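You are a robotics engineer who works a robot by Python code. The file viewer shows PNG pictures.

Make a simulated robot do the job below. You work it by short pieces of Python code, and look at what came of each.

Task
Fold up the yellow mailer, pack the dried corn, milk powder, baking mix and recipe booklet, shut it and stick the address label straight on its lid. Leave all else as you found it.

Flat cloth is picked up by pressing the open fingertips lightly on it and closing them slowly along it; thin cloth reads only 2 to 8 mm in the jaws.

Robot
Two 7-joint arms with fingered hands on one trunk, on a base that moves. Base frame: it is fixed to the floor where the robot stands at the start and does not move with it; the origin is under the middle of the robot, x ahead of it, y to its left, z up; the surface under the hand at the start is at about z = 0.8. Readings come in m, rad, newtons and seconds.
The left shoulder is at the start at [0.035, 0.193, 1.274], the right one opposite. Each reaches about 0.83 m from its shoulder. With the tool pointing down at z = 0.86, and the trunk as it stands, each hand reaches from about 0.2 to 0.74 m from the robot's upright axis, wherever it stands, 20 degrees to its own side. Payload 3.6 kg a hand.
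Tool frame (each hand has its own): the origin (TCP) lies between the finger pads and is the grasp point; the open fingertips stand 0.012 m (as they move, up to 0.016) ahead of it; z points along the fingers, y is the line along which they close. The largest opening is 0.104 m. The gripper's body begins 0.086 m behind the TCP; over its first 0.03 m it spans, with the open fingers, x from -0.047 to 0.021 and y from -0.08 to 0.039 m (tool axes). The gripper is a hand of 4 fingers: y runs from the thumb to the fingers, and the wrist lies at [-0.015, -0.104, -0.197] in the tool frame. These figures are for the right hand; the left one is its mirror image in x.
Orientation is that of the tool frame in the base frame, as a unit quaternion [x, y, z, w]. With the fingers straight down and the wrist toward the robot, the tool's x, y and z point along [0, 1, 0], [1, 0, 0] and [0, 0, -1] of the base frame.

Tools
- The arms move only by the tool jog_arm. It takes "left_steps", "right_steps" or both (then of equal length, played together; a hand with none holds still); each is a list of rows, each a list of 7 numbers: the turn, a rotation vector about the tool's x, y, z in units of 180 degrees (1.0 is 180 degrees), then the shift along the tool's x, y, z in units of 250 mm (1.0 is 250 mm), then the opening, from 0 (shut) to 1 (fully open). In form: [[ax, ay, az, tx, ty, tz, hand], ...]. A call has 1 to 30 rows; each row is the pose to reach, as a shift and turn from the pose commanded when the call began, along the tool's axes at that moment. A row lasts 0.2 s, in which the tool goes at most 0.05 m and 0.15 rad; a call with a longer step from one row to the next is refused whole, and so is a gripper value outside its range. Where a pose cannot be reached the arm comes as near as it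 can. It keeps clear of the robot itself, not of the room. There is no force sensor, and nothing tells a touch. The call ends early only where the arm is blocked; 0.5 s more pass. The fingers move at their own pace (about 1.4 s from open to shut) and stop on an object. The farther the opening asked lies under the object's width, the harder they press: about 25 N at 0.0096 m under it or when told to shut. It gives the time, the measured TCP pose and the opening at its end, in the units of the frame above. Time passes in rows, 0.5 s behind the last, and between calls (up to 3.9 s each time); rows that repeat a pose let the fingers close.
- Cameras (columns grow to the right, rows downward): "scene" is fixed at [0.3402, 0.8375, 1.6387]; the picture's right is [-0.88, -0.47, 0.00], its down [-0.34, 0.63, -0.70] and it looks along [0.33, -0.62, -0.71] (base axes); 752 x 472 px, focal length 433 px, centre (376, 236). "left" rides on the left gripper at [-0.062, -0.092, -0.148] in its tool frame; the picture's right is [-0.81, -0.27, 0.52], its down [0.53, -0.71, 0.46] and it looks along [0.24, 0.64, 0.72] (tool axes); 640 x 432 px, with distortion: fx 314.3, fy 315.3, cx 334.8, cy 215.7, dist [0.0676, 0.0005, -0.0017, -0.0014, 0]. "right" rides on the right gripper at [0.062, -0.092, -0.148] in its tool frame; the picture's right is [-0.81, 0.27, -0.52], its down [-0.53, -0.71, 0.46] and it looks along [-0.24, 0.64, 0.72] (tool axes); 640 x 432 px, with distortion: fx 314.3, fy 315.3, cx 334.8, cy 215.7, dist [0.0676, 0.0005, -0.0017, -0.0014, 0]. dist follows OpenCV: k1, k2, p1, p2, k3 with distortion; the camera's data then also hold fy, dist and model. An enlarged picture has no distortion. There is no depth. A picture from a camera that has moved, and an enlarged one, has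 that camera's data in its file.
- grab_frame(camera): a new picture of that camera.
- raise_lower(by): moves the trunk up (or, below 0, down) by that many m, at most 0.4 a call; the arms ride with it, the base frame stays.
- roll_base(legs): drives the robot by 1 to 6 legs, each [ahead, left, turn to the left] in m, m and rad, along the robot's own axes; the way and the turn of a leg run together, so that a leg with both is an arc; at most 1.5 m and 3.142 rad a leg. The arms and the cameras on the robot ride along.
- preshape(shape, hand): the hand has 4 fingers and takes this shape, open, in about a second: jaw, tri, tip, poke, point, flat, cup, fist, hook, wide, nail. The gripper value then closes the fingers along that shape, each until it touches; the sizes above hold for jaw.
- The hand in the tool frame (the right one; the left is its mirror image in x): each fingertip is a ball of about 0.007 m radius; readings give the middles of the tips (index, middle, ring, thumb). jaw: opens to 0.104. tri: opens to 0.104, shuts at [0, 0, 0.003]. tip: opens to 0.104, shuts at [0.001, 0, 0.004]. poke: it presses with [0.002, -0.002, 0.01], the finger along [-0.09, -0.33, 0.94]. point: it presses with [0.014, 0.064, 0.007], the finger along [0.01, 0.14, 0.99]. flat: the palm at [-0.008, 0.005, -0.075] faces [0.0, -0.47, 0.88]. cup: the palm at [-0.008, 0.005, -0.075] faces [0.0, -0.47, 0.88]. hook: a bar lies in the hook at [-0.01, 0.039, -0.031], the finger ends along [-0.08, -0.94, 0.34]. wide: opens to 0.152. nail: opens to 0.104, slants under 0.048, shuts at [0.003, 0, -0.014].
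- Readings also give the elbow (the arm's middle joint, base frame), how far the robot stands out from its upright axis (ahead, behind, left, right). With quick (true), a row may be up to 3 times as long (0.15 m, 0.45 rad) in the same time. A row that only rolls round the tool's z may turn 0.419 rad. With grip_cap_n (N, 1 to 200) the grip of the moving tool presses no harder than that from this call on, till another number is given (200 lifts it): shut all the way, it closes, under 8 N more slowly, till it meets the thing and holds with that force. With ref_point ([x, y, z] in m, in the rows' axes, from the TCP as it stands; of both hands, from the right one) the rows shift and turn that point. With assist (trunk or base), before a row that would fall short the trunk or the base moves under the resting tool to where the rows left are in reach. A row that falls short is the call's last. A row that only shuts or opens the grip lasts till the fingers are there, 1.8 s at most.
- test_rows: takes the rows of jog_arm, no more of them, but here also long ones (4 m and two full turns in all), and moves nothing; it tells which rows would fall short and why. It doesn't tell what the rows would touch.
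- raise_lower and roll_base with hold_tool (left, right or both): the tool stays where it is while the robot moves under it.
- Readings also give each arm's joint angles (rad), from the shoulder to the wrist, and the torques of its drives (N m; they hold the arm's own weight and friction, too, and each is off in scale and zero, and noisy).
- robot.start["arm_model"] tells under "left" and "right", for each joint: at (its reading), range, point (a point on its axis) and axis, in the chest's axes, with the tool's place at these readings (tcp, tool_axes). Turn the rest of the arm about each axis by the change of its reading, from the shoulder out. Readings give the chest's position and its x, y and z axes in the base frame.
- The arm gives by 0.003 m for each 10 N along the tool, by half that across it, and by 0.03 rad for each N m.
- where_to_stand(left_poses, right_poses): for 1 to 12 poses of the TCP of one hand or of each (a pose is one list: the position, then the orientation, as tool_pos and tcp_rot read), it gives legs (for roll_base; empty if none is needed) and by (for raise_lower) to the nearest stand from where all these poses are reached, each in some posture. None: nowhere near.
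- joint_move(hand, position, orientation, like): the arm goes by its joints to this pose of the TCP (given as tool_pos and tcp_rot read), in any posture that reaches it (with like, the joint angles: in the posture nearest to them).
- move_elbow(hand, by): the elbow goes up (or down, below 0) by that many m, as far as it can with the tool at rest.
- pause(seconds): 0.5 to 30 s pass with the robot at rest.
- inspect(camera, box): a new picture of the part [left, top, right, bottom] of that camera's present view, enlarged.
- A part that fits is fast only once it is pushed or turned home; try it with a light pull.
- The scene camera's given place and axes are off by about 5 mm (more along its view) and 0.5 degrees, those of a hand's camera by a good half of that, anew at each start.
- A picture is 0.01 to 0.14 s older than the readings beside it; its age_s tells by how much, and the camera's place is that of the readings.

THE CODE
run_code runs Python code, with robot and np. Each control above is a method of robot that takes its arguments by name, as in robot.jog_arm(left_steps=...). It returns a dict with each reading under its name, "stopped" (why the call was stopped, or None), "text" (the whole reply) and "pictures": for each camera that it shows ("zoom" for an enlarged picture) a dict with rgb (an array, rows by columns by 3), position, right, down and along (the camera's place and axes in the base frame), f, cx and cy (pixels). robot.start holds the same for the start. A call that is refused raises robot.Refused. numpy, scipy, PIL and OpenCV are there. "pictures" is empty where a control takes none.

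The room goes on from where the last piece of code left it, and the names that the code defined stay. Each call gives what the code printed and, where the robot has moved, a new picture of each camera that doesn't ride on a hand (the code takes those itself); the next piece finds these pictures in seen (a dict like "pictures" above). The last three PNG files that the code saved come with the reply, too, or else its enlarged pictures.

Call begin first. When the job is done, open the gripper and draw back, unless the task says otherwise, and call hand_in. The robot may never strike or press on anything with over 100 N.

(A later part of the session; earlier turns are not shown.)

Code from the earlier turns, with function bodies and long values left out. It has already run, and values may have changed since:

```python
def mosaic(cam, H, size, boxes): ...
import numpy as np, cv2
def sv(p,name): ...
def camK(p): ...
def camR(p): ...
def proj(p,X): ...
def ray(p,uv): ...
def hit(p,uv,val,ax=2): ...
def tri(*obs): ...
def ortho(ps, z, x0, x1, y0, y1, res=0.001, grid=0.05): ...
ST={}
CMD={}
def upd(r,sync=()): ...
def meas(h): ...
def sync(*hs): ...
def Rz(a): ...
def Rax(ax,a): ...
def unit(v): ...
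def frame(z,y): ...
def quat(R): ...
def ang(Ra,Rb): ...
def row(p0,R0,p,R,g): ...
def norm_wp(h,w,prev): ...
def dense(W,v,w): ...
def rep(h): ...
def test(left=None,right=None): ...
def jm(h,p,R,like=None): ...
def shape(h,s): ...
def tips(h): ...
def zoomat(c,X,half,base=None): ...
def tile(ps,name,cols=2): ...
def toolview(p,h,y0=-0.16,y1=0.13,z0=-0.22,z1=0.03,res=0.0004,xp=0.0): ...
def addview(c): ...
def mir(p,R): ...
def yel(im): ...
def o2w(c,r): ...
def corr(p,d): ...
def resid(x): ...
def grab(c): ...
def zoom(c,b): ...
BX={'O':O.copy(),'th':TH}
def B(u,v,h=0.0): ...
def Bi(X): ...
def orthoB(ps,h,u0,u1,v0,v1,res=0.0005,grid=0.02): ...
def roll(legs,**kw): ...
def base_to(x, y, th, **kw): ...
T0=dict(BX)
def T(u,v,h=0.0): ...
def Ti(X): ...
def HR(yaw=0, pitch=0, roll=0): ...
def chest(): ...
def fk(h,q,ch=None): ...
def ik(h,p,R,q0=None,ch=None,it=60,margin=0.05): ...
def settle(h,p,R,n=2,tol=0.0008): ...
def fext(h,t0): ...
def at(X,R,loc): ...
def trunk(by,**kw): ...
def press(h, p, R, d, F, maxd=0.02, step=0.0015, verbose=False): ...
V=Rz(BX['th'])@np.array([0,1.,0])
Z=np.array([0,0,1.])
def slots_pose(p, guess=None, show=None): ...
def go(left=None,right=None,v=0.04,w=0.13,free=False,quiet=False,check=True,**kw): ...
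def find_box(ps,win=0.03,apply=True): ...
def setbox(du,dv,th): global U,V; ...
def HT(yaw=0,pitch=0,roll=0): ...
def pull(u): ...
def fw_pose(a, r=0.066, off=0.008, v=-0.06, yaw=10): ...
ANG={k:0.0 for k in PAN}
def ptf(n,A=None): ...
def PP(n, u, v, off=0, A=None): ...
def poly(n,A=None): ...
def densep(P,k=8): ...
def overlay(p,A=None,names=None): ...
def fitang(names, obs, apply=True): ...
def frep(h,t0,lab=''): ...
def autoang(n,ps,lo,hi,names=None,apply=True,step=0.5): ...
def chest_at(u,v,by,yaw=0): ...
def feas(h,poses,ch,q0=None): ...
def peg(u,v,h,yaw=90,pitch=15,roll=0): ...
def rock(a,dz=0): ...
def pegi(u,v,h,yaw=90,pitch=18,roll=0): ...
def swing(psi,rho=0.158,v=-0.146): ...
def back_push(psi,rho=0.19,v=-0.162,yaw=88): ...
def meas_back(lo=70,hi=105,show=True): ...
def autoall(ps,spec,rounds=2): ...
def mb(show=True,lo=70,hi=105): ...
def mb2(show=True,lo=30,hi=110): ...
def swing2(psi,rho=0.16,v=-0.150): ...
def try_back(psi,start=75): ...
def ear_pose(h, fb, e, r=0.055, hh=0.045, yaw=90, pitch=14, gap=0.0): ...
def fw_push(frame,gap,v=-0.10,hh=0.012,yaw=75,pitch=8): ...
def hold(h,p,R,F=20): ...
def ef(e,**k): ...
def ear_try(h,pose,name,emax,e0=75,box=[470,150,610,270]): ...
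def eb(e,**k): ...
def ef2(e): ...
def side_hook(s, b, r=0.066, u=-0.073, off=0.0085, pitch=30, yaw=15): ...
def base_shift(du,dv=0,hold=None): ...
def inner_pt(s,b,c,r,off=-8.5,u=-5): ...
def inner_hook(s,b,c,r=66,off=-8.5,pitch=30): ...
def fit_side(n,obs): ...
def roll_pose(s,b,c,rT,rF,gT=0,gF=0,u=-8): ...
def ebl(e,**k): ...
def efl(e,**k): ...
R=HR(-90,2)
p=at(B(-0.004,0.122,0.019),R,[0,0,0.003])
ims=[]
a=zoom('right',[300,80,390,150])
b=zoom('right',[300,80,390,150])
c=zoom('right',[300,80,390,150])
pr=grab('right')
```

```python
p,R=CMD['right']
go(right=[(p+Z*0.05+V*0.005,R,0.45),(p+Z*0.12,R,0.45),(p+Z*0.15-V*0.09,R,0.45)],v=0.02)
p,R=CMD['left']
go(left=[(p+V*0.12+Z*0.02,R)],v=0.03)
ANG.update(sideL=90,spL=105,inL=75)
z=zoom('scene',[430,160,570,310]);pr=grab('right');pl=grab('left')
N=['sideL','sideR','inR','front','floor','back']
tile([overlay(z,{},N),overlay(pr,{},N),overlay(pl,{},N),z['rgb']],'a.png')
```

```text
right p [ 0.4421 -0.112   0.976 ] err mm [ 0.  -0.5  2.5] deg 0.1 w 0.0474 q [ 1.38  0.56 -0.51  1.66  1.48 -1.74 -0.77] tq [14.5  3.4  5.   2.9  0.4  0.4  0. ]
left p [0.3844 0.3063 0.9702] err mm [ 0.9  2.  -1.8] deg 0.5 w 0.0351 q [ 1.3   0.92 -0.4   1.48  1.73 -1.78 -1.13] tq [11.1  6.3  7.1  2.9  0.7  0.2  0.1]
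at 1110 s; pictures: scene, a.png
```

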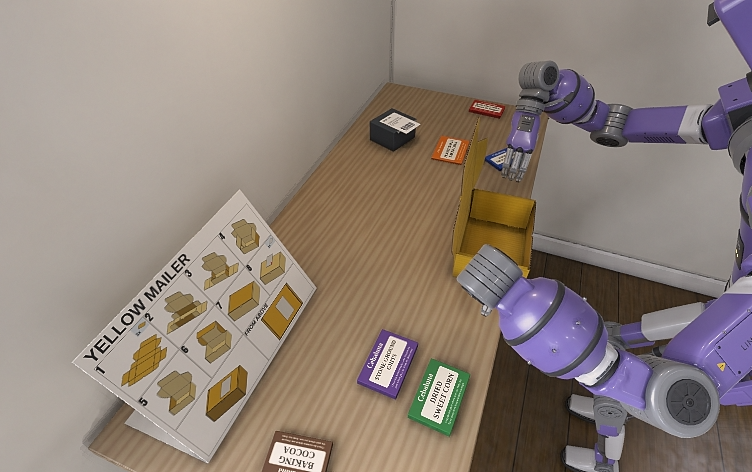

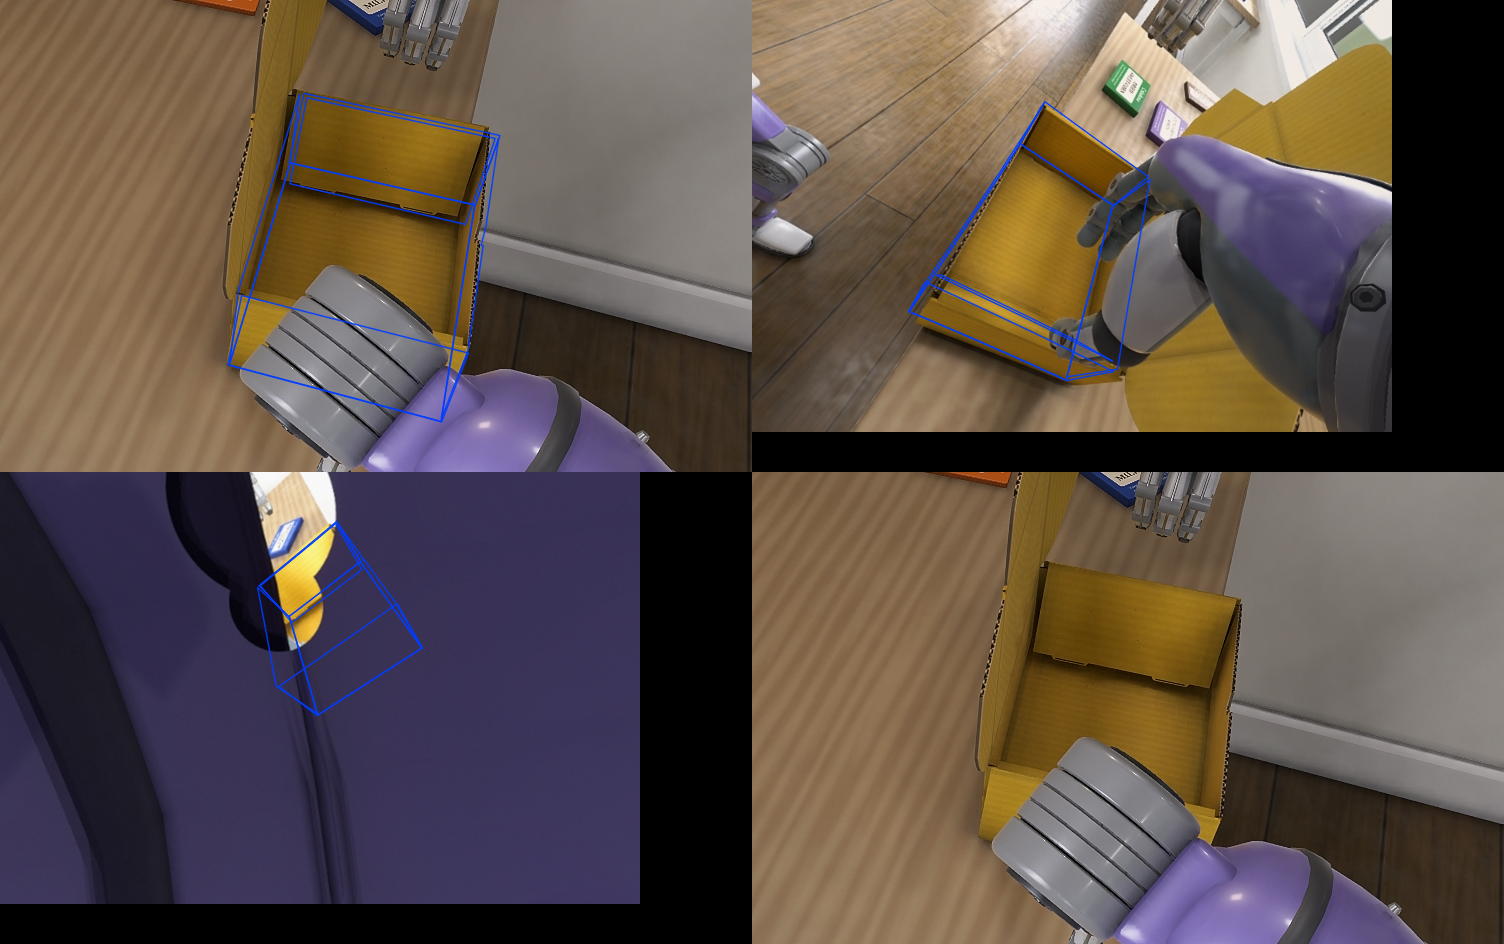

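```python
from scipy.optimize import least_squares, minimize
def fit_box(obs,apply=True):
    # obs: (picture, box point in mm, pixel)
    def f(x):
        return np.concatenate([(proj(p,B(*(Rz(x[2])@(np.array(q)/1000)+np.array([x[0],x[1],0])/1000)))-np.array(px))/p['f']*np.linalg.norm(p['position']-BX['O'])*1000 for p,q,px in obs])
    s=least_squares(f,[0,0,0]);print('fit',s.x.round(2),'res',s.fun.round(1))
    if apply: setbox(s.x[0]/1000,s.x[1]/1000,s.x[2])
fit_box([(z,(-82.5,-126,82),(489,127)),(z,(82.5,-126,82),(293,90)),(z,(82.5,126,82),(239,293)),(z,(-82.5,126,82),(467,346)),(pr,(-82.5,126,82),(296,107)),(pr,(-82.5,-126,82),(165,321))])
print(Ti(BX['O']),BX['th']-T0['th'])
go(left=[(B(-0.06,0.24,0.17),HR(-50,5),0.35)],v=0.03)
z=zoom('scene',[430,160,570,310]);pl=grab('left')
tile([overlay(z,{},N),overlay(pr,{},N),overlay(pl,{},N),z['rgb']],'a.png')
```

```text
fit [  5.64 -14.91   1.98] res [  0.   -6.4   1.4  -6.7   3.4  -8.3   1.4 -10.1  -9.6   3.2   7.9 -11.6]
-> table frame [-154.3   -1.3    0. ] 3.77
[-0.1543 -0.0013  0.    ] 3.7726429620636663
left p [0.3404 0.2177 0.9705] err mm [3.  0.5 0.5] deg 0.4 w 0.0351 q [ 0.83  1.14 -0.19  2.24  1.4  -1.22 -0.06] tq [ 6.4  8.8  8.4  1.8  0.3  0.6 -0. ]
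at 1112 s; pictures: scene, a.png
```

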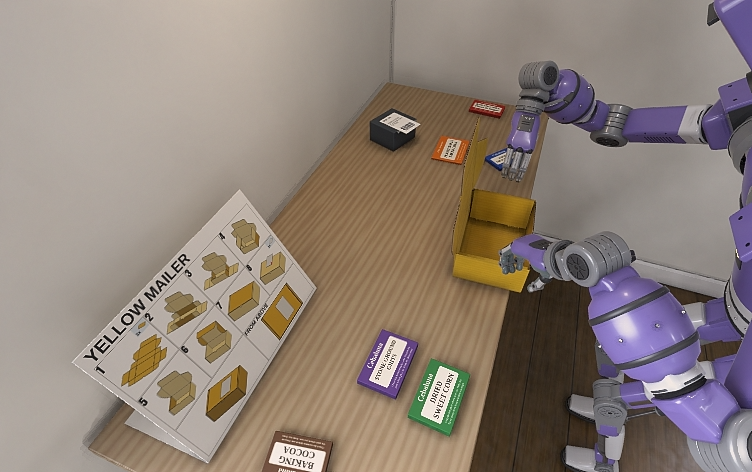

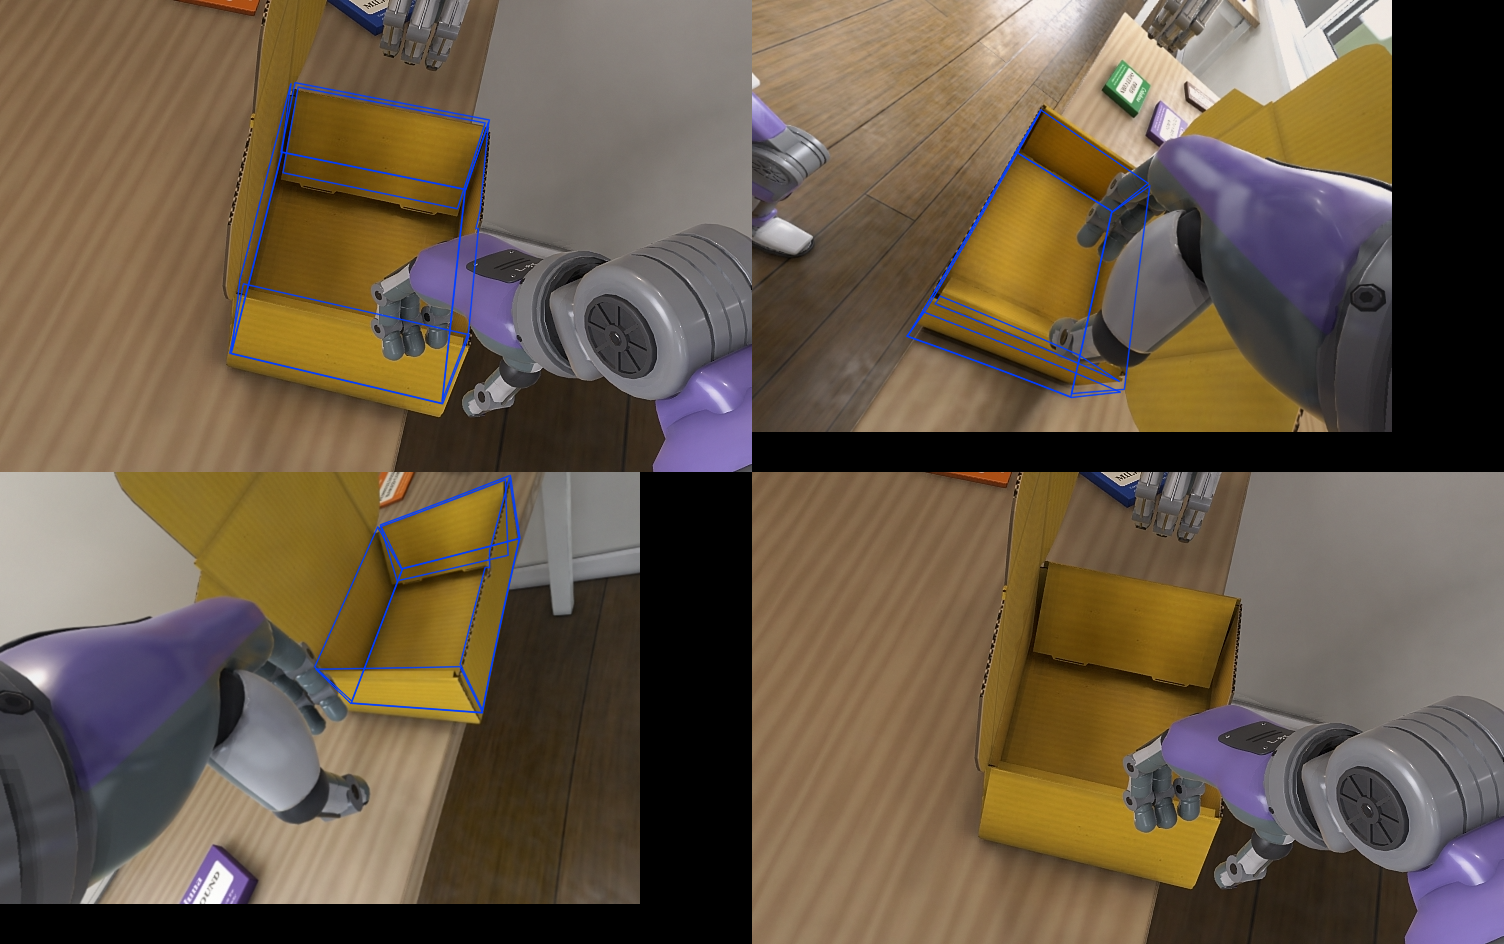

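```python
fit_box([(z,(-82.5,-126,82),(489,127)),(z,(82.5,-126,82),(293,90)),(z,(82.5,126,82),(239,293)),(z,(-82.5,126,82),(467,346)),(pr,(-82.5,126,82),(296,107)),(pr,(-82.5,-127,1),(165,321)),(z,(82.5,127,1),(229,364)),(z,(-82.5,127,1),(441,416)),(pl,(-82.5,127,1),(481,250)),(pl,(-82.5,126,82),(463,203))])
tile([overlay(z,{},N),overlay(pr,{},N),overlay(pl,{},N),overlay(zoom('left',[360,0,560,140]),{},N)],'a.png')
```

```text
fit [-0.15 11.12  0.29] res [-1.2  0.3 -0.9  0.1  1.9  1.3  1.5 -0.5 -6.8 -3.3 -3.7  4.3 -1.4  0.6  0.9 -0.7  0.   1.3 -7.3  3. ]
-> table frame [-155.2    9.8    0. ] 4.07
at 1112 s; pictures: a.png
```

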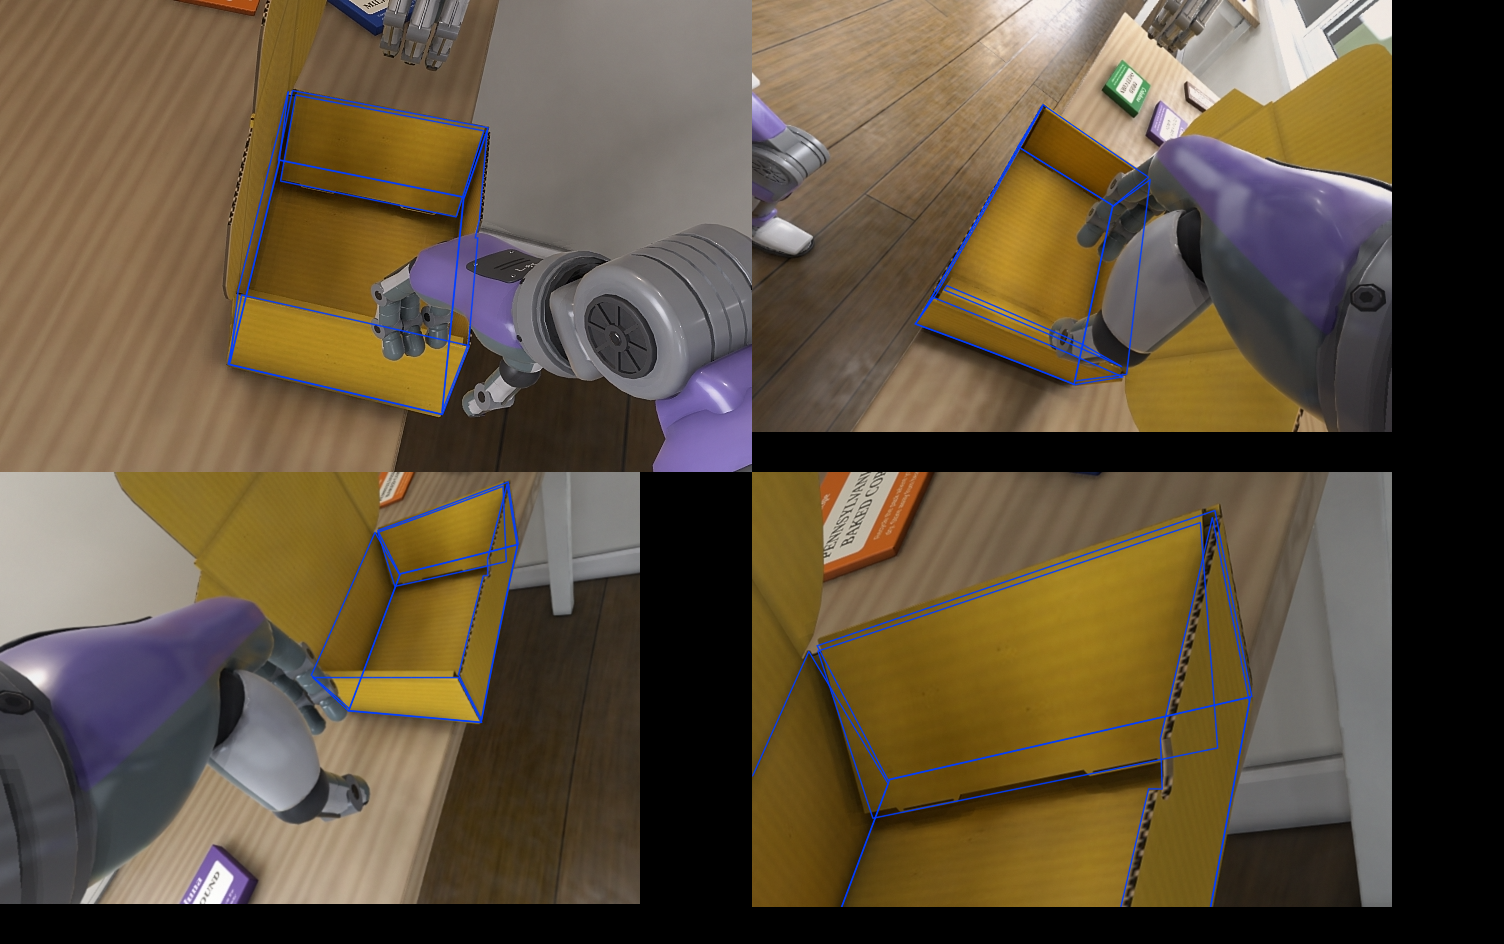

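```python
go(left=[(B(-0.02,0.12,0.17),HR(-80),0.3),(B(-0.015,0.05,0.14),HR(-88),0.3),(B(-0.015,0.05,0.035),HR(-88),0.3)],v=0.03)
p,R,g=roll_pose(-1,90,140,46,50,gT=6,gF=10)
go(right=[(p+Z*0.08,R,g)],v=0.03)
go(right=[(p,R,g)],v=0.015)
R=HR(90,2); p=at(B(-0.002,-0.114,0.019),R,[0,0,0.003])
go(right=[(p,R,0.52)],v=0.008)
print((Bi(tips('right'))*1000).round(1))
tile([zoom('scene',[450,160,560,260])['rgb'],grab('left')['rgb'],zoom('left',[300,60,380,130])['rgb'],grab('right')['rgb']],'a.png')
```

```text
left p [0.4144 0.0507 0.8359] err mm [0.3 1.2 0.9] deg 0.4 w 0.0324 q [ 1.21  0.5  -0.78  1.66  1.26 -1.34 -0.7 ] tq [11.8  0.7  6.9  3.8  0.5  0.4 -0. ]
right p [ 0.4518 -0.105   0.9371] err mm [ 1.1 -1.4  1.7] deg 0.4 w 0.0518 q [ 1.29  0.53 -0.47  1.53  1.56 -1.67 -1.  ] tq [13.7  4.3  4.6  3.8  0.6  0.6  0. ]
right p [ 0.4531 -0.1042  0.8574] err mm [ 2.4 -0.6  2. ] deg 0.3 w 0.0518 q [ 1.18  0.51 -0.5   1.44  1.49 -1.57 -1.16] tq [13.   4.8  4.9  4.5  0.7  0.4  0. ]
right p [ 0.4597 -0.111   0.8239] err mm [ 1.8 -1.8  1.9] deg 0.4 w 0.0525 q [ 1.2   0.5  -0.57  1.39  1.38 -1.55 -1.18] tq [14.3  3.5  4.5  3.9  0.6  0.4 -0. ]
[[  -5.9  -82.6   21.1]
 [  10.7  -83.    21.6]
 [  27.5  -82.2   24.1]
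 [  -0.1 -151.2   20. ]]
at 1119 s; pictures: scene, a.png
```

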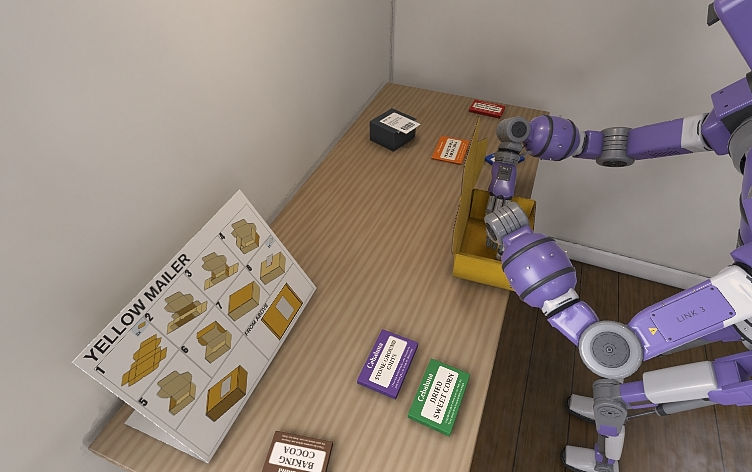

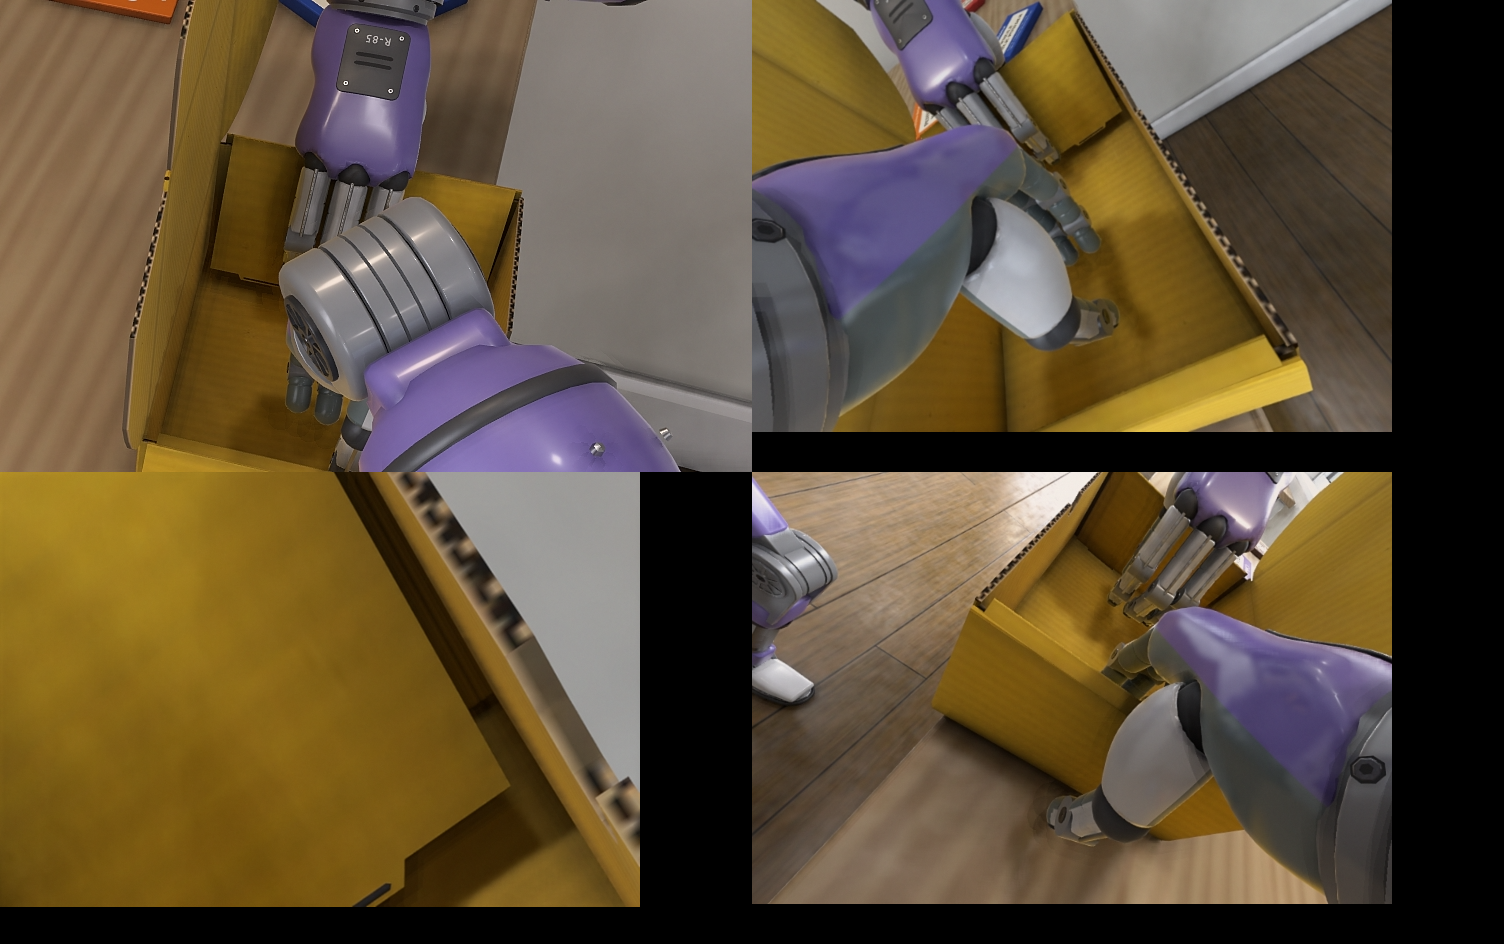

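```python
R=HR(90,2)
P=lambda v,h:at(B(-0.008,v,h),R,[0,0,0.003])
ZB=[290,85,380,150]
go(right=[(P(-0.114,0.024),R,0.36),(P(-0.118,0.024),R,0.25),(P(-0.121,0.024),R,0.18)],v=0.003,grip_cap_n=14)
a=zoom('left',ZB)
go(right=[(P(-0.1225,0.024),R,0.1)]*2+[(P(-0.1225,0.024),R,0.0)]*4,v=0.003,grip_cap_n=25)
b=zoom('left',ZB);print((Bi(tips('right'))*1000).round(1))
t0=np.array(ST['right_joint torques'])
go(right=[(P(-0.1225,0.018),R,0.0)]*2,v=0.002);print(fext('right',t0).round(1),(Bi(tips('right'))*1000).round(1))
c=zoom('left',ZB)
go(right=[(P(-0.1225,0.018),R,0.35)]*4,grip_cap_n=200)
d=zoom('left',ZB)
tile([a['rgb'],b['rgb'],c['rgb'],d['rgb']],'a.png')
```

```text
right p [ 0.4557 -0.1172  0.8298] err mm [2.4 0.  2.8] deg 0.4 w 0.0147 q [ 1.18  0.52 -0.56  1.43  1.39 -1.56 -1.17] tq [14.   4.6  5.1  4.6  0.7  0.3  0.1]
right p [ 0.4555 -0.1192  0.8304] err mm [ 1.9 -0.5  3.4] deg 0.3 w 0.0082 q [ 1.18  0.52 -0.56  1.43  1.39 -1.56 -1.17] tq [13.2  4.2  4.8  4.5  0.7  0.3  0.1]
[[ -14.6 -114.    27.4]
 [   3.8 -112.5   28.3]
 [  20.4 -112.6   32.3]
 [  -8.  -131.3   27.7]]
right p [ 0.4569 -0.1183  0.8288] err mm [3.3 0.4 7.8] deg 0.5 w 0.0081 q [ 1.18  0.52 -0.56  1.42  1.39 -1.56 -1.18] tq [ 9.5  4.   1.7  1.7 -0.5  0.1 -0.1]
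[-0.5 -0.8 11.9] [[ -14.8 -111.9   26.2]
 [   5.3 -113.    26.1]
 [  22.  -112.    30.8]
 [  -6.4 -130.7   26.1]]
right p [ 0.4558 -0.1192  0.824 ] err mm [ 2.2 -0.5  3. ] deg 0.4 w 0.0359 q [ 1.18  0.52 -0.56  1.41  1.39 -1.56 -1.18] tq [13.7  4.6  4.9  4.1  0.6  0.3  0. ]
at 1126 s; pictures: scene, a.png
```

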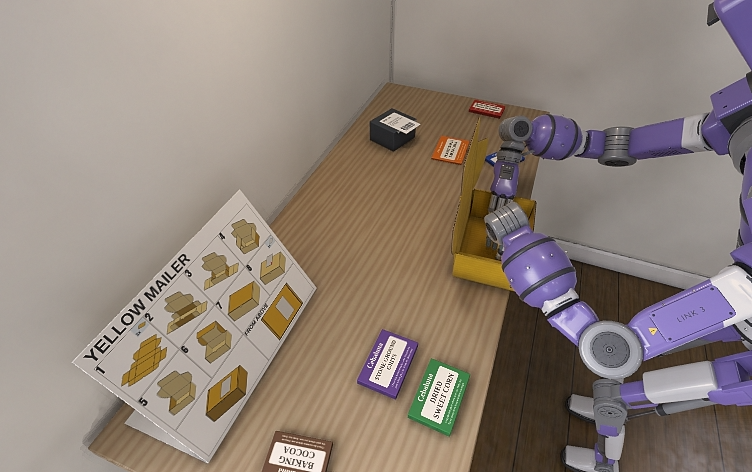

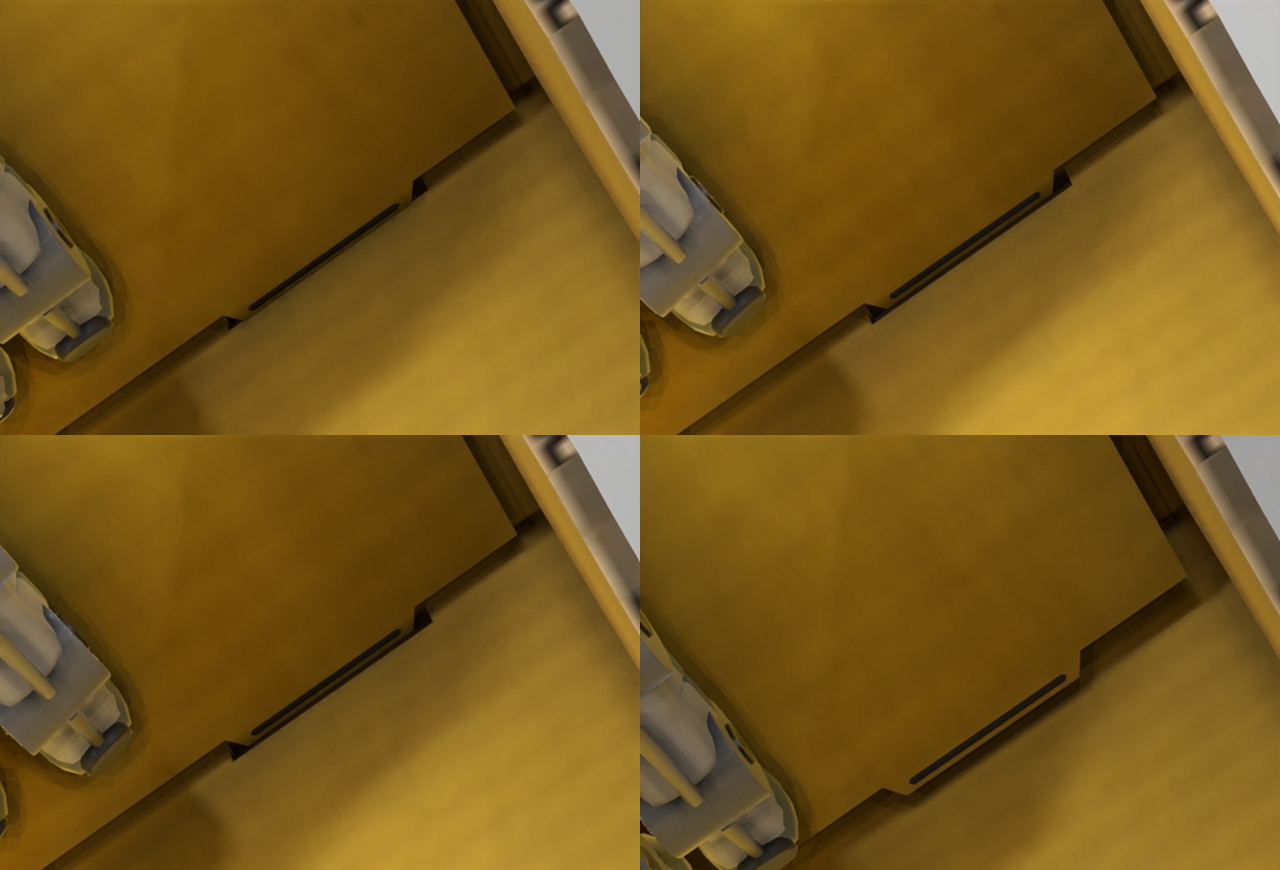

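```python
go(right=[(P(-0.118,0.034),R,0.35)],v=0.005)
go(right=[(P(-0.119,0.036),R,0.25),(P(-0.1215,0.036),R,0.18),(P(-0.1225,0.036),R,0.1)]+[(P(-0.1225,0.036),R,0.0)]*3,v=0.003,grip_cap_n=15)
a=zoom('left',ZB)
print((Bi(tips('right'))*1000).round(1))
# lift 3 mm and roll the fingers down a little
go(right=[(P(-0.1225,0.041),R,0.0)]*2,v=0.002)
b=zoom('left',ZB)
print((Bi(tips('right'))*1000).round(1))
tile([a['rgb'],b['rgb'],zoom('scene',[430,160,570,310])['rgb'],grab('right')['rgb']],'a.png')
```

```text
right p [ 0.4539 -0.1151  0.8381] err mm [ 1.2 -0.8  1.1] deg 0.4 w 0.0359 q [ 1.19  0.52 -0.56  1.45  1.39 -1.57 -1.14] tq [13.9  4.7  5.   3.9  0.6  0.2  0.1]
right p [ 0.4544 -0.1184  0.8401] err mm [0.8 0.3 1.1] deg 0.5 w 0.0104 q [ 1.19  0.53 -0.55  1.45  1.4  -1.58 -1.14] tq [14.5  3.8  4.8  4.   0.7  0.3  0.1]
[[ -13.7 -114.    37.3]
 [   3.9 -114.    37.7]
 [  19.2 -115.5   40.8]
 [  -8.7 -134.5   37.6]]
right p [ 0.4556 -0.1175  0.8457] err mm [2.  1.2 1.7] deg 0.6 w 0.0099 q [ 1.2   0.53 -0.55  1.46  1.4  -1.59 -1.14] tq [14.4  4.7  5.4  4.3  0.7  0.3  0.1]
[[ -12.3 -113.8   43.4]
 [   5.2 -113.4   43.3]
 [  20.5 -114.8   46.5]
 [  -7.3 -133.9   43.2]]
at 1130 s; pictures: scene, a.png
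```

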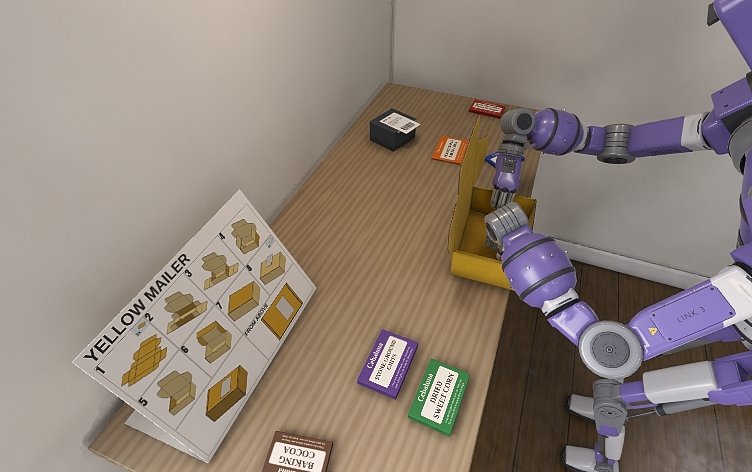

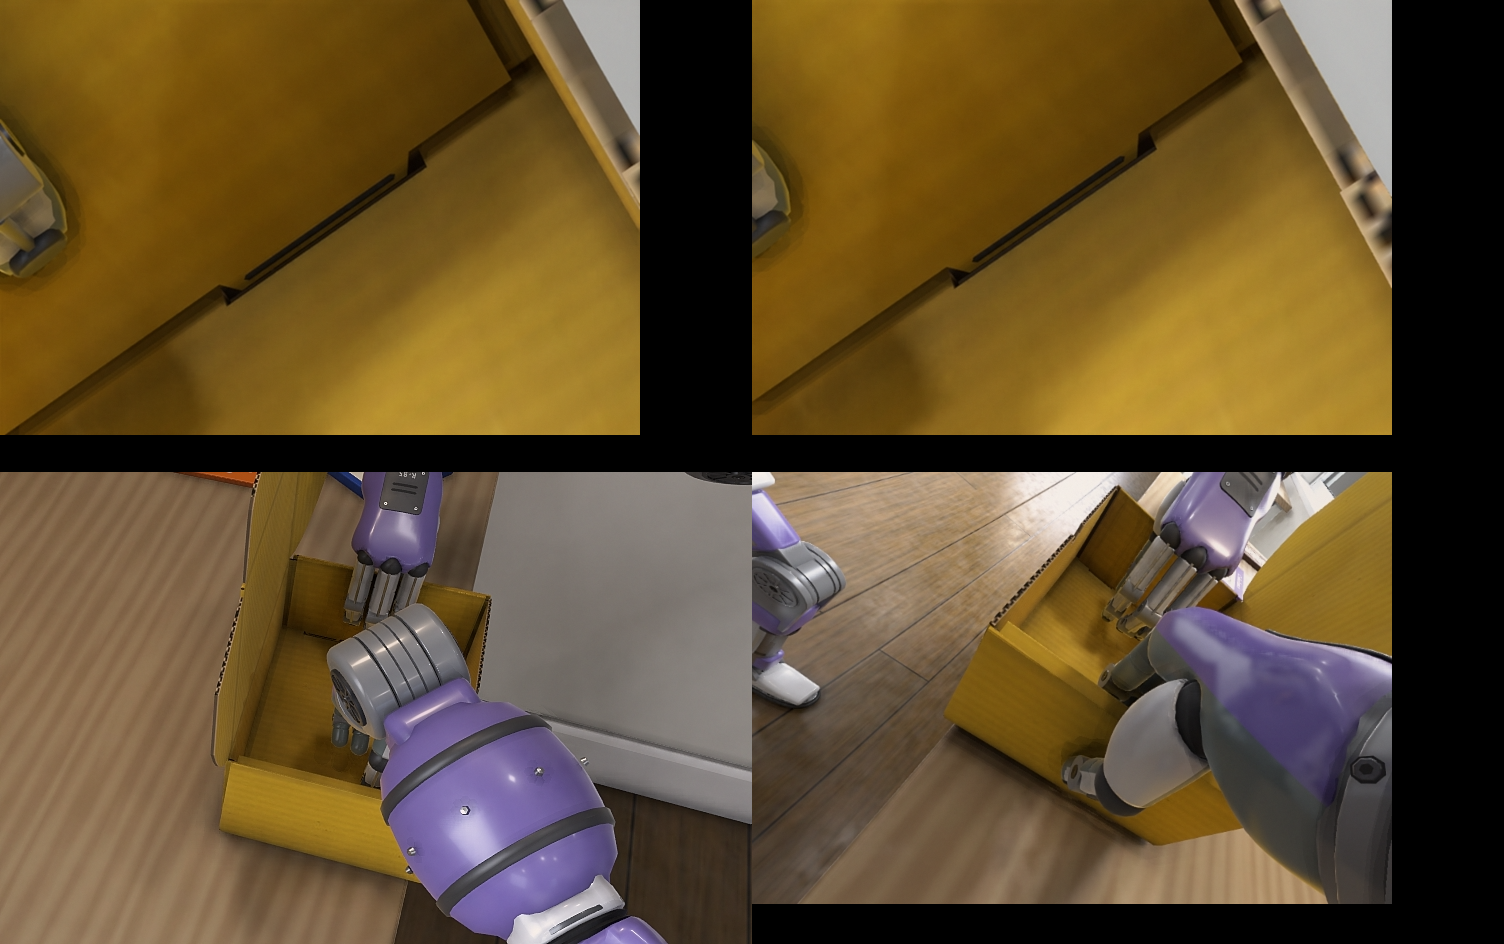

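```python
R2=HR(90,-10)
P2=lambda v,h:at(B(-0.008,v,h),R2,[0,0,0.003])
go(right=[(P2(-0.1225,0.041),R2,0.0)]*2,v=0.002,w=0.04,grip_cap_n=22)
a=zoom('left',ZB);print((Bi(tips('right'))*1000).round(1))
go(right=[(P2(-0.1225,0.0375),R2,0.0)]*2,v=0.002,w=0.04)
b=zoom('left',ZB);print((Bi(tips('right'))*1000).round(1))
go(right=[(P2(-0.1225,0.0375),R2,g) for g in np.arange(0.04,0.3,0.035)],grip_cap_n=22)
c=zoom('left',ZB)
tile([a['rgb'],b['rgb'],c['rgb'],zoom('scene',[430,160,570,310])['rgb']],'a.png')
```

```text
right p [ 0.4538 -0.1177  0.8467] err mm [0.3 0.4 2.7] deg 0.5 w 0.0055 q [ 1.26  0.51 -0.66  1.52  1.25 -1.64 -1.01] tq [14.1  4.   4.7  4.1  0.3  0.3  0. ]
[[ -10.1 -115.6   42.7]
 [   2.6 -115.3   42.5]
 [  19.8 -117.3   46.6]
 [  -9.1 -134.    46.7]]
right p [ 0.4552 -0.1186  0.8425] err mm [ 1.7 -0.5  2. ] deg 0.4 w 0.0051 q [ 1.26  0.51 -0.66  1.52  1.25 -1.64 -1.02] tq [13.9  2.6  5.1  4.4  0.5  0.3  0. ]
[[ -11.3 -116.7   38.2]
 [   3.8 -116.5   38.3]
 [  21.  -118.6   42.4]
 [  -7.9 -135.1   42.5]]
right p [ 0.4552 -0.1185  0.8427] err mm [ 1.7 -0.4  2.2] deg 0.6 w 0.0293 q [ 1.26  0.51 -0.66  1.52  1.24 -1.64 -1.01] tq [13.8  3.9  5.2  3.6  0.4  0.3  0. ]
at 1135 s; pictures: scene, a.png
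```

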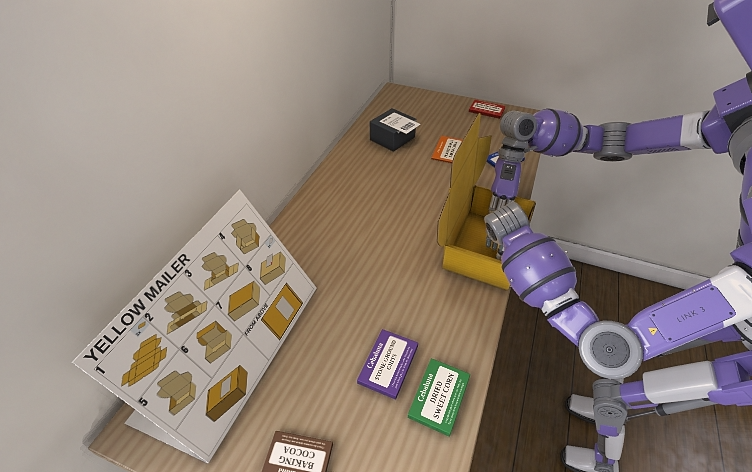

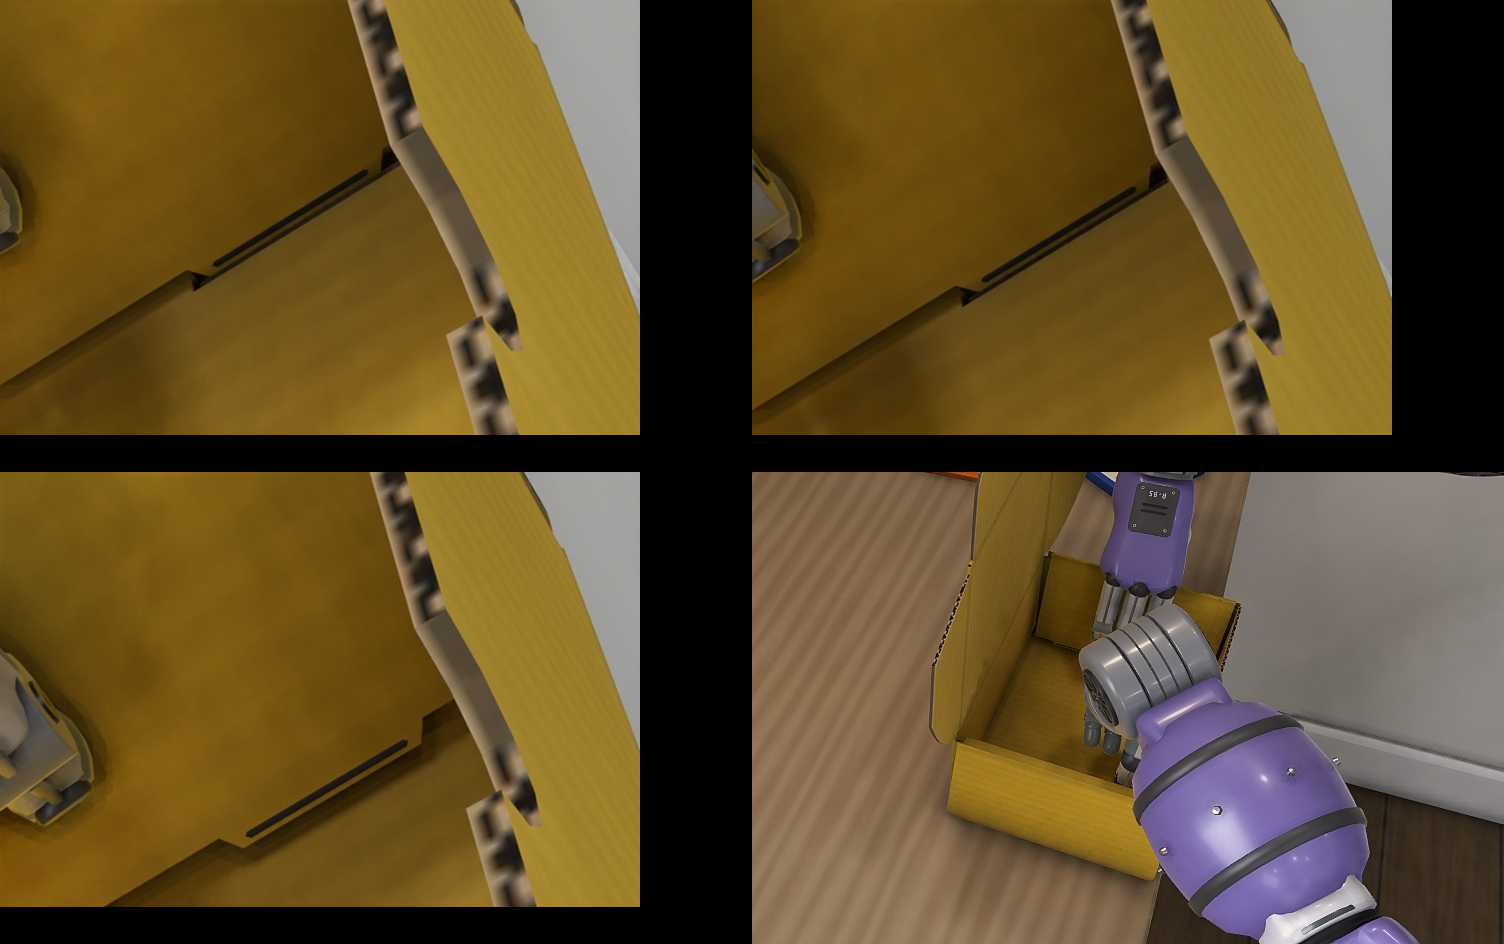

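```python
p,R=CMD['right'];q,Rl=CMD['left']
go(right=[(p,R,0.45),(p+Z*0.075,R,0.45),(B(-0.03,-0.16,0.15),HR(80),0.45)],left=[(q,Rl),(q+Z*0.075,Rl),(B(-0.06,0.17,0.16),HR(-55,5))],v=0.02,grip_cap_n=200)
z=zoom('scene',[430,160,570,310]);pl=grab('left');pr=grab('right')
tile([overlay(z,{},N),overlay(pr,{},N),overlay(pl,{},N),z['rgb']],'a.png')
```

```text
left p [0.3469 0.1594 0.9588] err mm [-0.4  0.6 -1.2] deg 0.4 w 0.0324 q [ 0.99  0.97 -0.38  2.26  1.28 -1.31 -0.01] tq [7.7 6.5 7.9 2.4 0.2 0.6 0.1]
right p [ 0.4396 -0.1589  0.9529] err mm [0.6 0.7 2.9] deg 0.4 w 0.0455 q [ 1.25  0.66 -0.41  1.72  1.47 -1.72 -0.78] tq [12.5  5.7  5.4  3.6  0.5  0.6  0. ]
at 1138 s; pictures: scene, a.png
```

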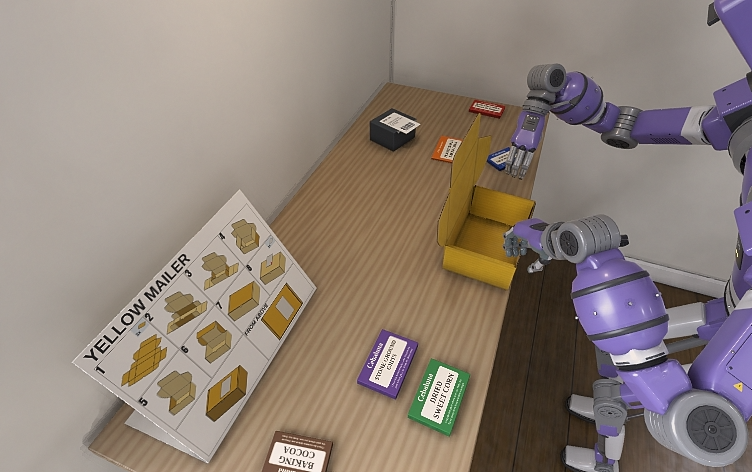

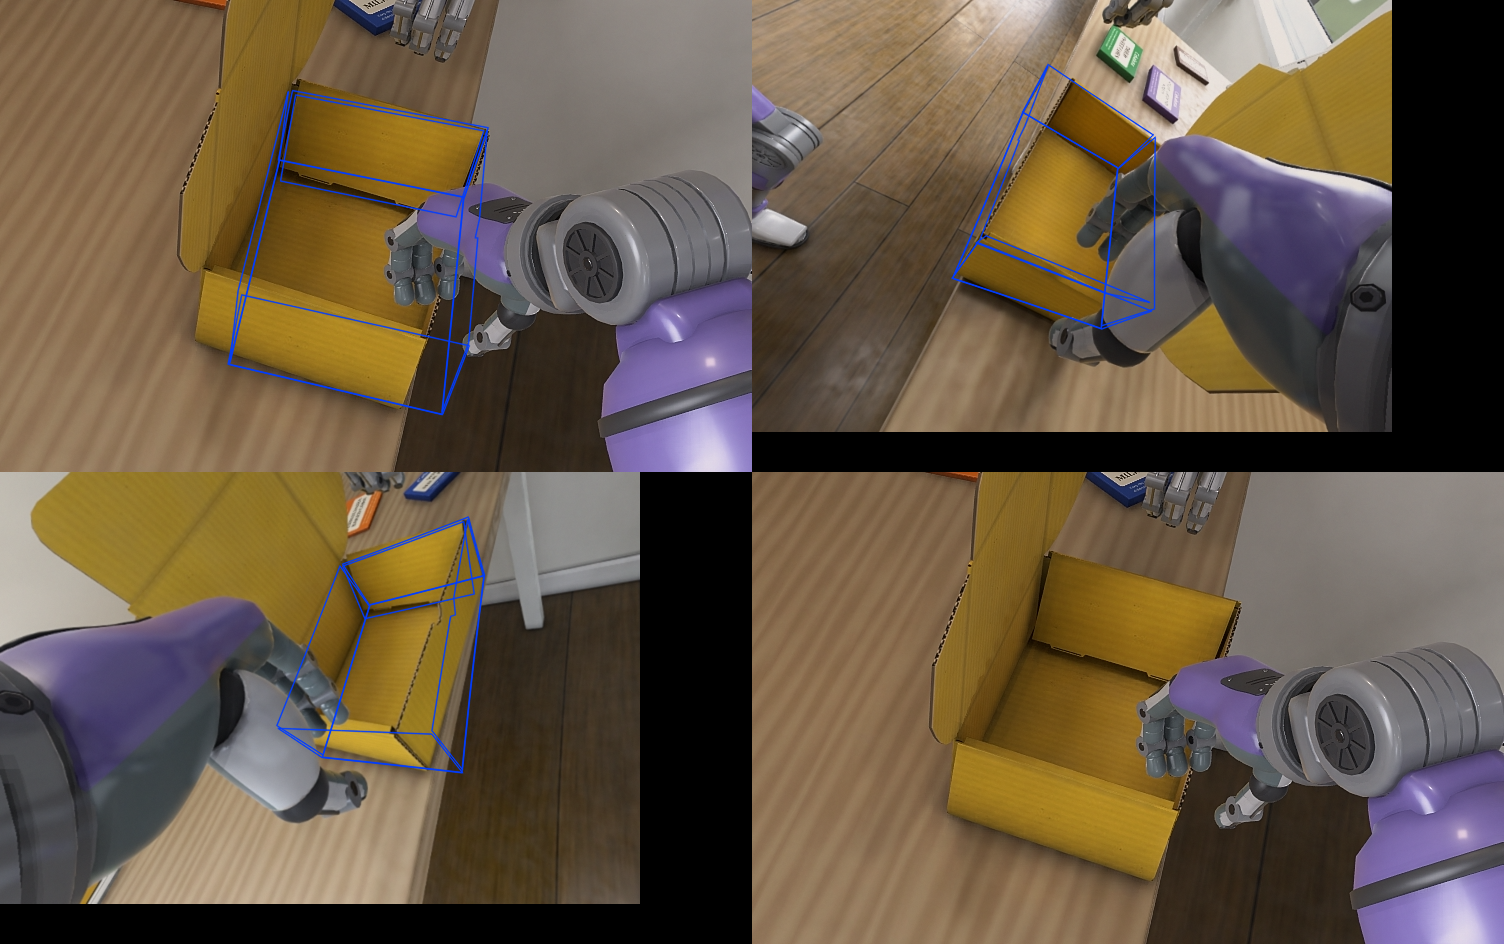

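```python
fit_box([(z,(-82.5,-126,82),(488,130)),(z,(82.5,-126,82),(299,80)),(z,(82.5,126,82),(204,269)),(z,(-82.5,126,82),(426,337)),(pr,(-82.5,126,82),(321,79)),(pr,(-82.5,-127,1),(206,275)),(z,(82.5,127,1),(195,340)),(z,(-82.5,127,1),(401,408)),(pl,(-82.5,127,1),(428,297))])
go(right=[(B(-0.035,-0.135,0.115),HR(90,15),0.3)],left=[(B(-0.015,0.04,0.15),HR(-88,5),0.3)],v=0.02)
z=zoom('scene',[465,175,555,235]);pl=grab('left');pr=grab('right')
tile([overlay(z,{},N),overlay(pr,{},N),overlay(pl,{},N),orthoB(pr,0.084,-0.1,0.05,-0.16,-0.09,0.0003,0.01)],'a.png')
```

```text
fit [15.76 -7.03 -6.84] res [-1.9 -0.2 -3.9 -0.8  1.6  0.2 -1.7  0.3 -3.2 -0.5 -4.8  0.6 -0.9 -0.4 -1.1 -0.7 -1.   2.9]
-> table frame [-139.     3.9    0. ] -2.78
left p [0.438  0.0378 0.9517] err mm [ 0.7 -0.3  1.7] deg 0.5 w 0.0324 q [ 1.43  0.44 -0.71  1.59  1.47 -1.52 -0.72] tq [13.2  1.1  7.2  3.4  0.6  0.4  0.1]
right p [ 0.4313 -0.1385  0.9193] err mm [ 1.6 -0.7  4.3] deg 0.4 w 0.031 q [ 1.07  0.63 -0.3   1.67  1.6  -1.59 -0.99] tq [12.1  6.   5.   4.1  0.8  0.5  0.1]
at 1140 s; pictures: scene, a.png
```

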